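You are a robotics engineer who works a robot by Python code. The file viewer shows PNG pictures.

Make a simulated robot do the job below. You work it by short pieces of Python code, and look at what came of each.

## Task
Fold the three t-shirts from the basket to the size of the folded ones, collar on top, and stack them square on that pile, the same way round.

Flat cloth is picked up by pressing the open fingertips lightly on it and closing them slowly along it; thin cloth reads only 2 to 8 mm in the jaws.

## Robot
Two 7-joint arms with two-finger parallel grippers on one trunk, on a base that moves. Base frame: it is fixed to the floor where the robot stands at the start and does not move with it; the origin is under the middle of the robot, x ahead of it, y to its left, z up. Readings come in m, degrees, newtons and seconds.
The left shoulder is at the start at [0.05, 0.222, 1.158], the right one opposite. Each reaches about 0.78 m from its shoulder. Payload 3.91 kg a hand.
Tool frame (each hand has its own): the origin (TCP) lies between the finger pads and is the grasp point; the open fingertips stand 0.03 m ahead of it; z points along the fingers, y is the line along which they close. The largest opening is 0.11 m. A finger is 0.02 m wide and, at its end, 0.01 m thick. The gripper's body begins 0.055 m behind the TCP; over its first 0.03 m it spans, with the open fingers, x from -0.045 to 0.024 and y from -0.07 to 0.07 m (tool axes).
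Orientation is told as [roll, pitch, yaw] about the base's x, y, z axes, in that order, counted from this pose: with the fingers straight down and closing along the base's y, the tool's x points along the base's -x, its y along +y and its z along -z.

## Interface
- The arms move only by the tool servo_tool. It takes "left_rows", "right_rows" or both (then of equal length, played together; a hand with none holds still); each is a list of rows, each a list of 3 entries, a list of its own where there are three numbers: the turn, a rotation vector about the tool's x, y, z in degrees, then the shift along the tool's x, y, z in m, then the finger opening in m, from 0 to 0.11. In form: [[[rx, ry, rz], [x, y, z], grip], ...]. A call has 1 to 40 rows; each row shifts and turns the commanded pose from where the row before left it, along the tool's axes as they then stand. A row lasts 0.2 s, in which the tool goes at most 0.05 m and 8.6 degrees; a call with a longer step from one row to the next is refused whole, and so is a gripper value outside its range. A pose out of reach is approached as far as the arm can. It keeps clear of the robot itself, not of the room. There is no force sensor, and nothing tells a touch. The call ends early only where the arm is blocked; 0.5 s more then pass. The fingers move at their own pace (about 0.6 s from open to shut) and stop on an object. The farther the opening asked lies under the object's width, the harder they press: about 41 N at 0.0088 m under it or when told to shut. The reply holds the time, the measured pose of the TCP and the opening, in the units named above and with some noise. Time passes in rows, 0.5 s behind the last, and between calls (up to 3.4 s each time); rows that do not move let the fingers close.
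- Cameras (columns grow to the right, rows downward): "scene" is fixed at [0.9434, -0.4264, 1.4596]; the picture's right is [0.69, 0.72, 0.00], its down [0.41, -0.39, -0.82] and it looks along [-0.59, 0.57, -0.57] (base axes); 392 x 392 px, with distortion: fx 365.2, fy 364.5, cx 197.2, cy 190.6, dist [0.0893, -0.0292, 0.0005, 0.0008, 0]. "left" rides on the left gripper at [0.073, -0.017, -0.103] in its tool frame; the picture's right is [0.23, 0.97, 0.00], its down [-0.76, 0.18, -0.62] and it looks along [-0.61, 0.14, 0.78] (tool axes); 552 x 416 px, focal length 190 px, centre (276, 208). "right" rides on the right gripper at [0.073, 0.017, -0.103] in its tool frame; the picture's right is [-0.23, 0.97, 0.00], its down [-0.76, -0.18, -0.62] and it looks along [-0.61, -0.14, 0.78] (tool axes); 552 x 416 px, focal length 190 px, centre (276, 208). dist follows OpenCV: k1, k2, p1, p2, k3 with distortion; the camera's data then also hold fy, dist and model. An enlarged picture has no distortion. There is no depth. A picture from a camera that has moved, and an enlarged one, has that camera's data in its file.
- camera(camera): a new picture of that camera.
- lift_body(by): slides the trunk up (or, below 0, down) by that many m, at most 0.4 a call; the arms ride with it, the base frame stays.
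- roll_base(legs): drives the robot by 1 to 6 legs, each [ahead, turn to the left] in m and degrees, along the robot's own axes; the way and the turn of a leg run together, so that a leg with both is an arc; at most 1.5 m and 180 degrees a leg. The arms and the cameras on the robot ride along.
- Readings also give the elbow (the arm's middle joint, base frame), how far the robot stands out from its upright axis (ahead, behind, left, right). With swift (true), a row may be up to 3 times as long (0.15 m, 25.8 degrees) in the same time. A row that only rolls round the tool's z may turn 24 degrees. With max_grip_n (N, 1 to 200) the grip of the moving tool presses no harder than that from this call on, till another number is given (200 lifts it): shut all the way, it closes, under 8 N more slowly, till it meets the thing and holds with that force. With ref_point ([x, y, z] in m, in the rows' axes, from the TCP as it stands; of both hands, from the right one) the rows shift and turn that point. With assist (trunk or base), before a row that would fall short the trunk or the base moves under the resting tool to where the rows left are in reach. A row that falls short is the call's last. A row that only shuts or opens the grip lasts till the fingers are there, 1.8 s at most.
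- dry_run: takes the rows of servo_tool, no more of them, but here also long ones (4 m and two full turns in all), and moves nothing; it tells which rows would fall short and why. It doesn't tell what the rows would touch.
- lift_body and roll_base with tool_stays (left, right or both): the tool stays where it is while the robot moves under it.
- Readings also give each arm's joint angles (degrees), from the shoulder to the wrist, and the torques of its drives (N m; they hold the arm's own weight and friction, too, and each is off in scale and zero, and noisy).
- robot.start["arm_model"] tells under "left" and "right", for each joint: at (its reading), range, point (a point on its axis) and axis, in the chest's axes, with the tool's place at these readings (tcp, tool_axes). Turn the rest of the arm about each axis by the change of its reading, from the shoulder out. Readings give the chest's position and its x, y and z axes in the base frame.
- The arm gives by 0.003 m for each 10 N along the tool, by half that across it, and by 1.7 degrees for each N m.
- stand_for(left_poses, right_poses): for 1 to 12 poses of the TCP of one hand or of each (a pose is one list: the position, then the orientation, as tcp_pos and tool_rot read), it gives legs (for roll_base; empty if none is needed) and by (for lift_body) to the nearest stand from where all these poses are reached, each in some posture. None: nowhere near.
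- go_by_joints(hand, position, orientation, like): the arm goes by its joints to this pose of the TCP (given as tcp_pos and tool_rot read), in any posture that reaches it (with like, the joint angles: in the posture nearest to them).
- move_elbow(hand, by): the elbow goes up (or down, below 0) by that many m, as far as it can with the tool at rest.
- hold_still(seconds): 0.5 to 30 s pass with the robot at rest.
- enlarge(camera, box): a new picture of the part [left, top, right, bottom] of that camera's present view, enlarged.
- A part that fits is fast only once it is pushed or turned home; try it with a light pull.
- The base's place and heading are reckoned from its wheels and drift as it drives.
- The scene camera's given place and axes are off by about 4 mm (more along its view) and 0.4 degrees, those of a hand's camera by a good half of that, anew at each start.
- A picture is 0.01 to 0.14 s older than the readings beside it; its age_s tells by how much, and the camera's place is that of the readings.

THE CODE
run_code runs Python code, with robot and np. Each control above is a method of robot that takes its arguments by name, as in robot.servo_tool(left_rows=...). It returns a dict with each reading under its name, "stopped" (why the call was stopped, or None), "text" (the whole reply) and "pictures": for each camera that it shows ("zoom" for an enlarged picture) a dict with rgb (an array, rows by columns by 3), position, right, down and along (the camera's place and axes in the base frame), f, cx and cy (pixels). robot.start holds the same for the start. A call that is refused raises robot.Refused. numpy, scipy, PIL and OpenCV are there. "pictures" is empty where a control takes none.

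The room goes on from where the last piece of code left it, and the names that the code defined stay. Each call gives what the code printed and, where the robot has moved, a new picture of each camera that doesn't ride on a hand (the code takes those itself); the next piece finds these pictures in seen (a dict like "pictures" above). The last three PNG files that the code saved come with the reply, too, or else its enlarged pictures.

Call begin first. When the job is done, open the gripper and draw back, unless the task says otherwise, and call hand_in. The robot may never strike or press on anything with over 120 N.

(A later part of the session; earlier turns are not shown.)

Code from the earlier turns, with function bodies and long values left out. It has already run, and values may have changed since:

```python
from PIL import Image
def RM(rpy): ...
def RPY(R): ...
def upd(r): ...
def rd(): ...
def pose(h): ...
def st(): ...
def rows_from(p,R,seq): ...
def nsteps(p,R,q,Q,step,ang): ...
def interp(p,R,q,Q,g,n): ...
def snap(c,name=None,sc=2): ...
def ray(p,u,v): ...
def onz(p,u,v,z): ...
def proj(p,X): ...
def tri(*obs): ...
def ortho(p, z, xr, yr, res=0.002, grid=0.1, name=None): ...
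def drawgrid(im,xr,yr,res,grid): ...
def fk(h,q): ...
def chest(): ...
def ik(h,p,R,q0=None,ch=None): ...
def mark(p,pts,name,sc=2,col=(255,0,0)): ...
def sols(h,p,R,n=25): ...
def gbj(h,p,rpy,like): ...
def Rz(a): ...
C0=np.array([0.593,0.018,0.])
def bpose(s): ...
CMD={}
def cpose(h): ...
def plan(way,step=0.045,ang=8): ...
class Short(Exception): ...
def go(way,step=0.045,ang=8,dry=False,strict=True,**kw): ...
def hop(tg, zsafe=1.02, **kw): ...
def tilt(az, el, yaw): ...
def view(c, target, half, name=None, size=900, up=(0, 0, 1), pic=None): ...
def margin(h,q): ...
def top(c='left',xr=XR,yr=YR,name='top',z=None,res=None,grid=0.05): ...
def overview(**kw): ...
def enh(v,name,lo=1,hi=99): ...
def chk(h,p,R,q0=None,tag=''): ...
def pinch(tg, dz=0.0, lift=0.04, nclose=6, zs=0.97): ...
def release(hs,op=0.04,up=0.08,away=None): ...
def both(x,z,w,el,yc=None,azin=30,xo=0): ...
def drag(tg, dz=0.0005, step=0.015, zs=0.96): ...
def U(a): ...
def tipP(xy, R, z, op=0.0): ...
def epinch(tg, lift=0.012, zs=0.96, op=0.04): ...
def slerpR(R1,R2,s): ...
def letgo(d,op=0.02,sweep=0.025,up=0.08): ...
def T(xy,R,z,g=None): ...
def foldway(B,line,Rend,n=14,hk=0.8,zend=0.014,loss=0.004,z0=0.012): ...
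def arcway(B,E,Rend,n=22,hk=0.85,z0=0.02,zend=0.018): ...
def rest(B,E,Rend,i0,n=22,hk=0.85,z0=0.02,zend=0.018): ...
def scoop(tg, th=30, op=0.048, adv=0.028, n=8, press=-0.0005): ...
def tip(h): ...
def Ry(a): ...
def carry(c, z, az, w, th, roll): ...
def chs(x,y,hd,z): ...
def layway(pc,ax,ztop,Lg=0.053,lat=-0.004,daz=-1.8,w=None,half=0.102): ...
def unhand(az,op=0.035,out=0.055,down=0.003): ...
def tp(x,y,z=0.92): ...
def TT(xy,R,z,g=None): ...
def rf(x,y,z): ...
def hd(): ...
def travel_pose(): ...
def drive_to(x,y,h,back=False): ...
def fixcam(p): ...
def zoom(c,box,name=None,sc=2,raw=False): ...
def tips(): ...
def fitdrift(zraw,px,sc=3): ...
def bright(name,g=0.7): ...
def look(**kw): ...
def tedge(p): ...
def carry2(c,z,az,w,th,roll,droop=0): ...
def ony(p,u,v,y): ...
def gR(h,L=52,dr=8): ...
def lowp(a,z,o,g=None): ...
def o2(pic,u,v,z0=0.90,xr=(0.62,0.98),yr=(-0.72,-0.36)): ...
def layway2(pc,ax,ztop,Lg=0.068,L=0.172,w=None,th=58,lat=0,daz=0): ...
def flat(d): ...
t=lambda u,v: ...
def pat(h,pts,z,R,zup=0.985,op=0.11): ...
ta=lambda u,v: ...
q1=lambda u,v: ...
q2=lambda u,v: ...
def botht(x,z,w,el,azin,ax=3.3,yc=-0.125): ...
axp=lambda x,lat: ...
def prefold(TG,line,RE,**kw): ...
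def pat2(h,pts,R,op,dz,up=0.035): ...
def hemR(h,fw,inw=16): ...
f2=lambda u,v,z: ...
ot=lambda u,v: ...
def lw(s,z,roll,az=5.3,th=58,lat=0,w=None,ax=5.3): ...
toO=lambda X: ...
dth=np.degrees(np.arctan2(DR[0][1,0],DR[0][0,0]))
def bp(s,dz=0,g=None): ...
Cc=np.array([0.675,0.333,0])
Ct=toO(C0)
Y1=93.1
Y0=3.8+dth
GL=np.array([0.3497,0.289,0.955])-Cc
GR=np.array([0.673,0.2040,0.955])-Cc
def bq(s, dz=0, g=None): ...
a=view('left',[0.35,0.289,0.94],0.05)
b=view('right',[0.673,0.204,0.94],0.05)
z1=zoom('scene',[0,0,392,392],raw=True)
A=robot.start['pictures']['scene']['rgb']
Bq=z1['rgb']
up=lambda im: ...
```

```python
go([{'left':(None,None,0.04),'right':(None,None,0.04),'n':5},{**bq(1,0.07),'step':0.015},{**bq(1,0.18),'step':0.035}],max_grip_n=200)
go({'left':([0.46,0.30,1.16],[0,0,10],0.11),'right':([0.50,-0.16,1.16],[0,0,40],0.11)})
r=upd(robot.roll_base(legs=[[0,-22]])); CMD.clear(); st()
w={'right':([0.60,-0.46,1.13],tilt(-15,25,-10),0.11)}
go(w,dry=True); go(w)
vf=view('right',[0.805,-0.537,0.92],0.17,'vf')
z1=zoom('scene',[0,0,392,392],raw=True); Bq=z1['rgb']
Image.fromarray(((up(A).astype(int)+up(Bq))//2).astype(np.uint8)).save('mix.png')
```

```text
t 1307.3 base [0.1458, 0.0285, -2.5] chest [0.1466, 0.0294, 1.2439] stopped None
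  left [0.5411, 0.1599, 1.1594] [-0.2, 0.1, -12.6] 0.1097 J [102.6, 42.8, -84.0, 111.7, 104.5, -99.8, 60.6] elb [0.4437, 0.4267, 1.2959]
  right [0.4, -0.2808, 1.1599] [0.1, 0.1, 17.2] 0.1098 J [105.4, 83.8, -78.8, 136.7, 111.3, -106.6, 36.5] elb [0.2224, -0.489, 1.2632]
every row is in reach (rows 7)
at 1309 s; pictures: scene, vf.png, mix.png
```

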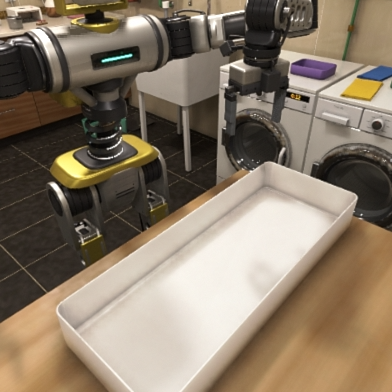

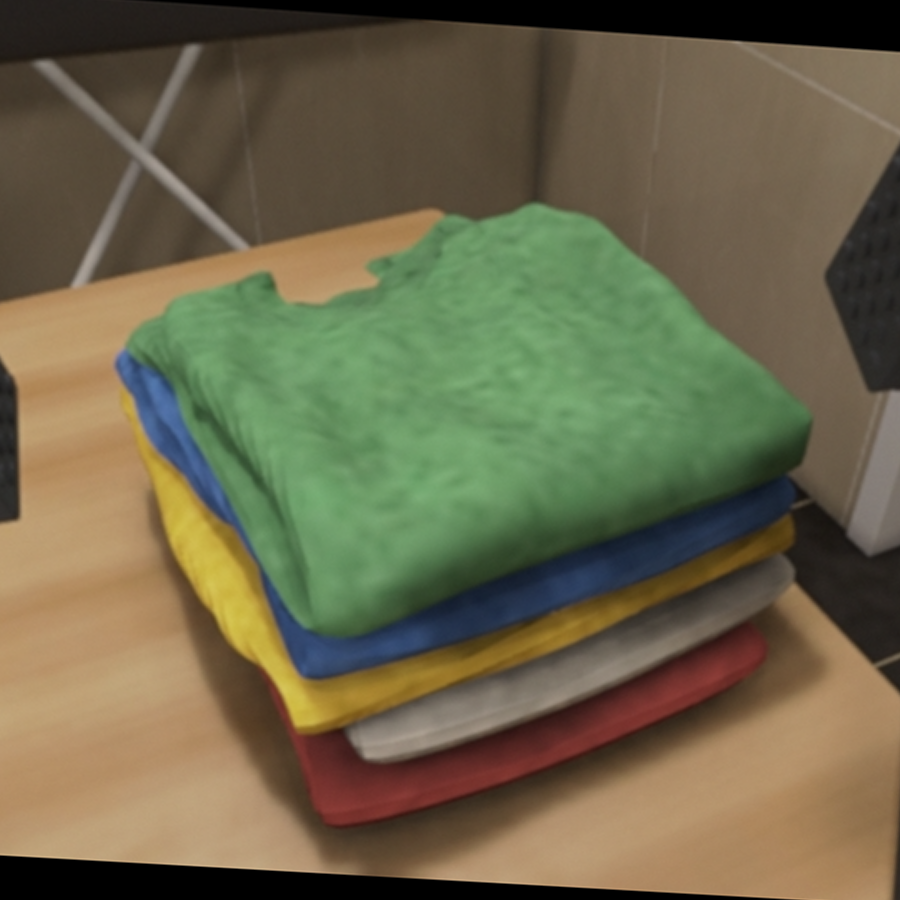

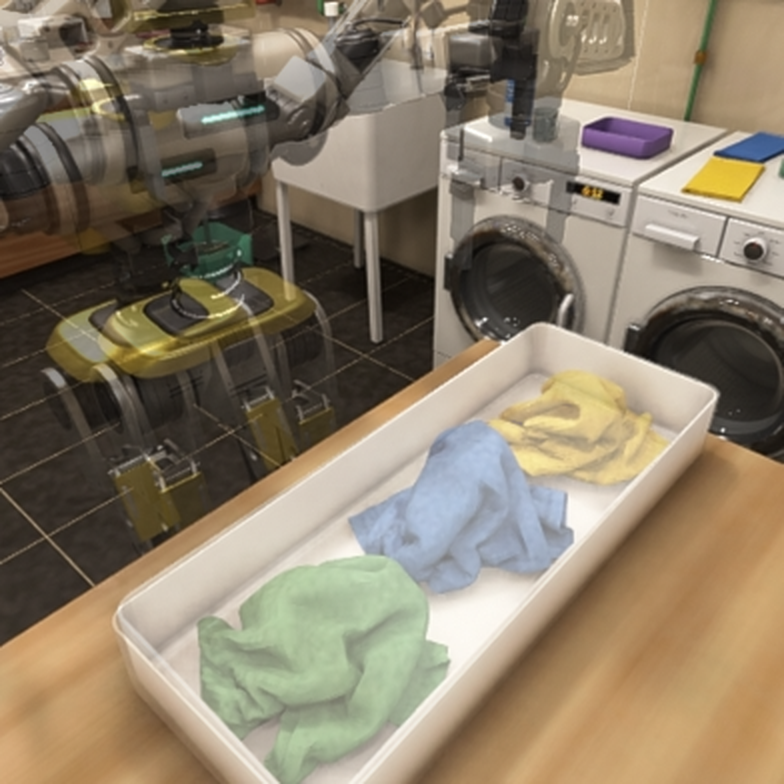

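```python
r = go({'right':([0.44,-0.24,1.18],[0,0,15],0.11),'left':([0.46,0.22,1.18],[0,0,-10],0.11)})
r = robot.roll_base(legs=[[-0.13,0]])
upd(r); CMD.clear()
print(r['text'][:1500])
```

```text
t: 1312.7
left_tcp_pos: [0.3301, 0.2278, 1.1848]
left_tool_rot: [0.0, 0.0, -10.2]
left_grip_width: 0.1097
left_joint angles: [106.7, 59.2, -78.1, 129.4, 114.0, -104.2, 66.5]
left_joint torques: [7.79, -1.26, 4.48, -1.58, -0.09, 0.01, -0.04]
left_elbow: [0.2482, 0.4921, 1.2939]
right_tcp_pos: [0.3083, -0.2339, 1.1805]
right_tool_rot: [-0.3, -0.4, 14.8]
right_grip_width: 0.1098
right_joint angles: [105.4, 69.5, -77.2, 129.6, 111.8, -106.9, 46.7]
right_joint torques: [6.83, -1.39, 4.99, -1.97, -0.09, -0.07, 0.07]
right_elbow: [0.1626, -0.469, 1.2784]
trunk travel left (down, up): [-0.484, -0.002]
robot x, y, heading: [0.0207, 0.0346, -2.6]
stands out: [0.351, 0.293, 0.53, 0.558]
chest position: [0.0157, 0.0365, 1.2418]
chest axes: [[0.999, -0.0456, 0.0005], [0.0456, 0.999, 0.0], [-0.0005, 0.0, 1.0]]
at 1313 s; pictures: scene
```

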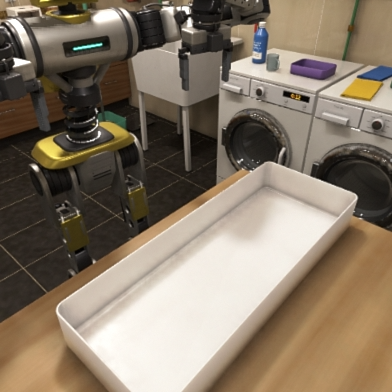

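```python
from PIL import Image
p = robot.camera(camera='right')['pictures']['right']
Image.fromarray(np.asarray(p['rgb']).astype('uint8')).resize((1104,832)).save('final_right.png')
print(p['position'], p['along'])
```

```text
[ 0.2335 -0.2364  1.2823] [ 0.6283  0.0136 -0.7778]
at 1313 s; pictures: final_right.png
```

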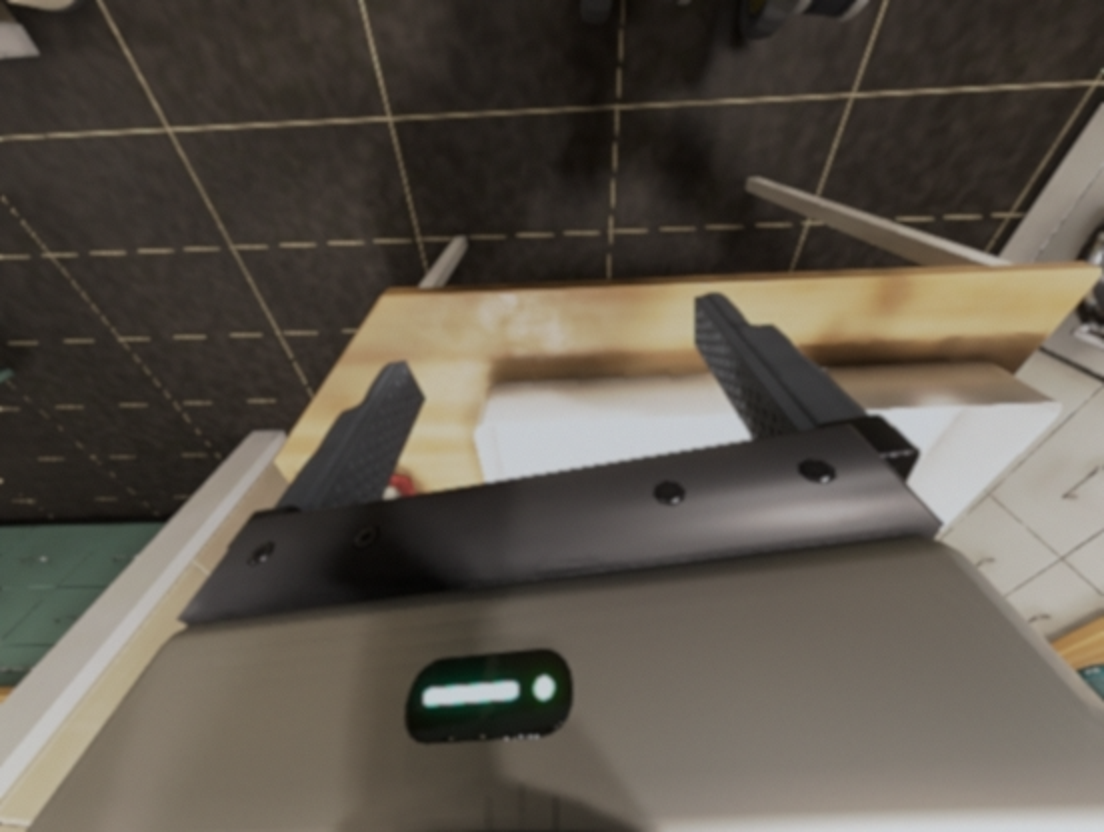

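```python
r = go({'right':([0.42,-0.34,1.18],[0,-30,-10],0.11)})
p = robot.camera(camera='right')['pictures']['right']
print(p['position'], p['along'])
Image.fromarray(np.asarray(p['rgb']).astype('uint8')[::-1,::-1]).resize((1104,832)).save('final_right.png')
```

```text
[ 0.3104 -0.3042  1.2342] [ 0.8772 -0.2969 -0.3773]
at 1315 s; pictures: scene, final_right.png
```

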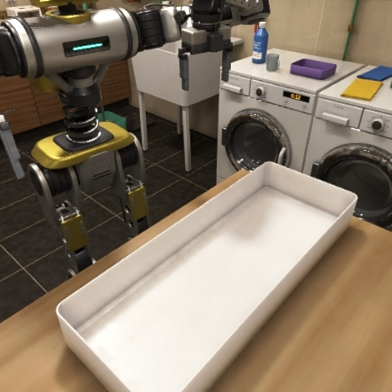

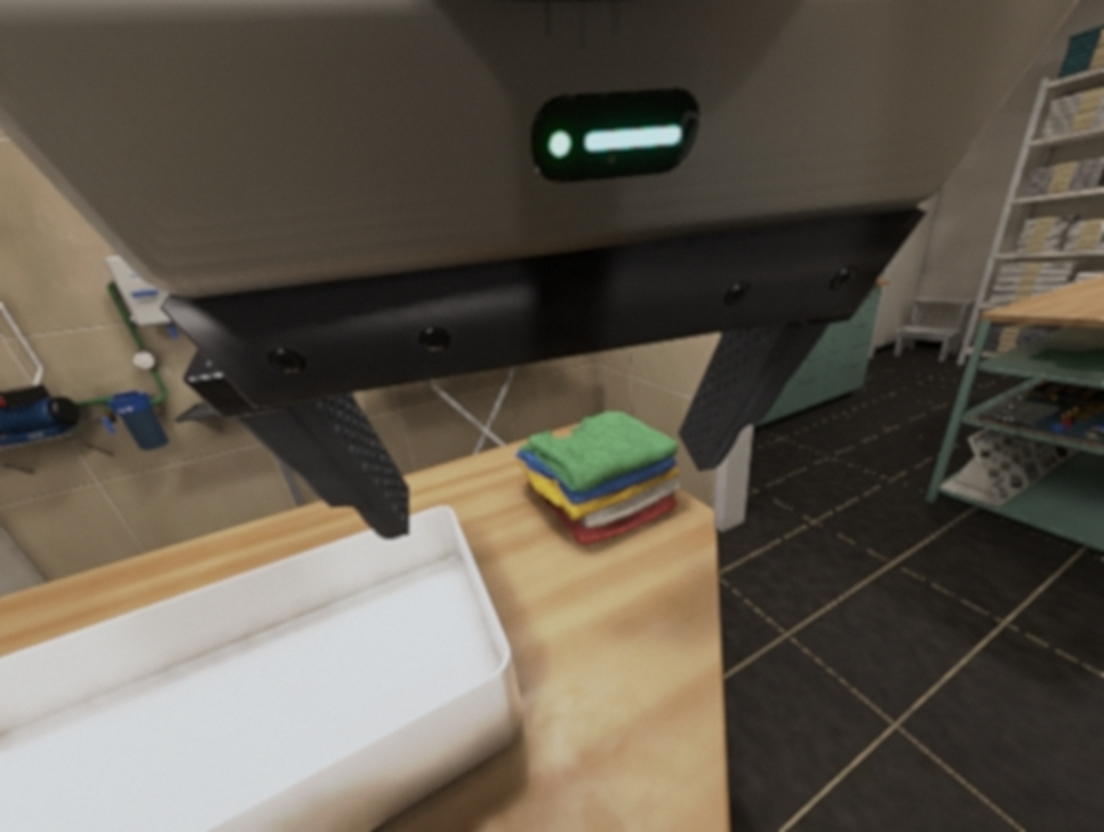

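```python
r = go({'right':([0.31,-0.235,1.18],[0,0,10],0.11)})
r = robot.hold_still(seconds=1.0)
print(r['text'][:700])
```

```text
t: 1317.2
left_tcp_pos: [0.33, 0.2278, 1.1847]
left_tool_rot: [0.0, 0.0, -10.2]
left_grip_width: 0.1097
left_joint angles: [106.6, 59.3, -78.2, 129.5, 113.9, -104.1, 66.5]
left_joint torques: [7.87, -1.12, 4.56, -1.49, -0.01, 0.0, -0.06]
left_elbow: [0.2486, 0.4937, 1.2959]
right_tcp_pos: [0.3146, -0.2332, 1.1768]
right_tool_rot: [-0.1, -0.2, 9.8]
right_grip_width: 0.1098
right_joint angles: [103.4, 68.5, -76.0, 128.7, 110.8, -107.0, 51.4]
right_joint torques: [7.55, -0.69, 5.01, -1.92, -0.05, -0.08, 0.06]
right_elbow: [0.1663, -0.4631, 1.2769]
trunk travel left (down, up): [-0.484, -0.002]
robot x, y, heading: [0.0159, 0.0386, -2.7]
stands out: [0.357, 0.293, 0.53, 0.556]
chest position: [0
at 1317 s; pictures: scene
```

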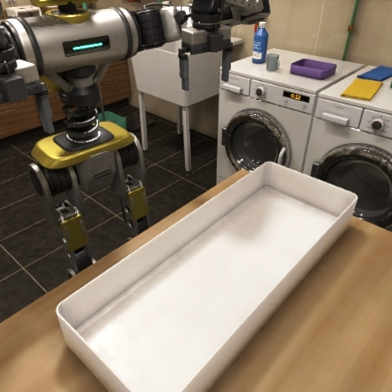

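Request:
hand_in()

```text
Handed in.
```

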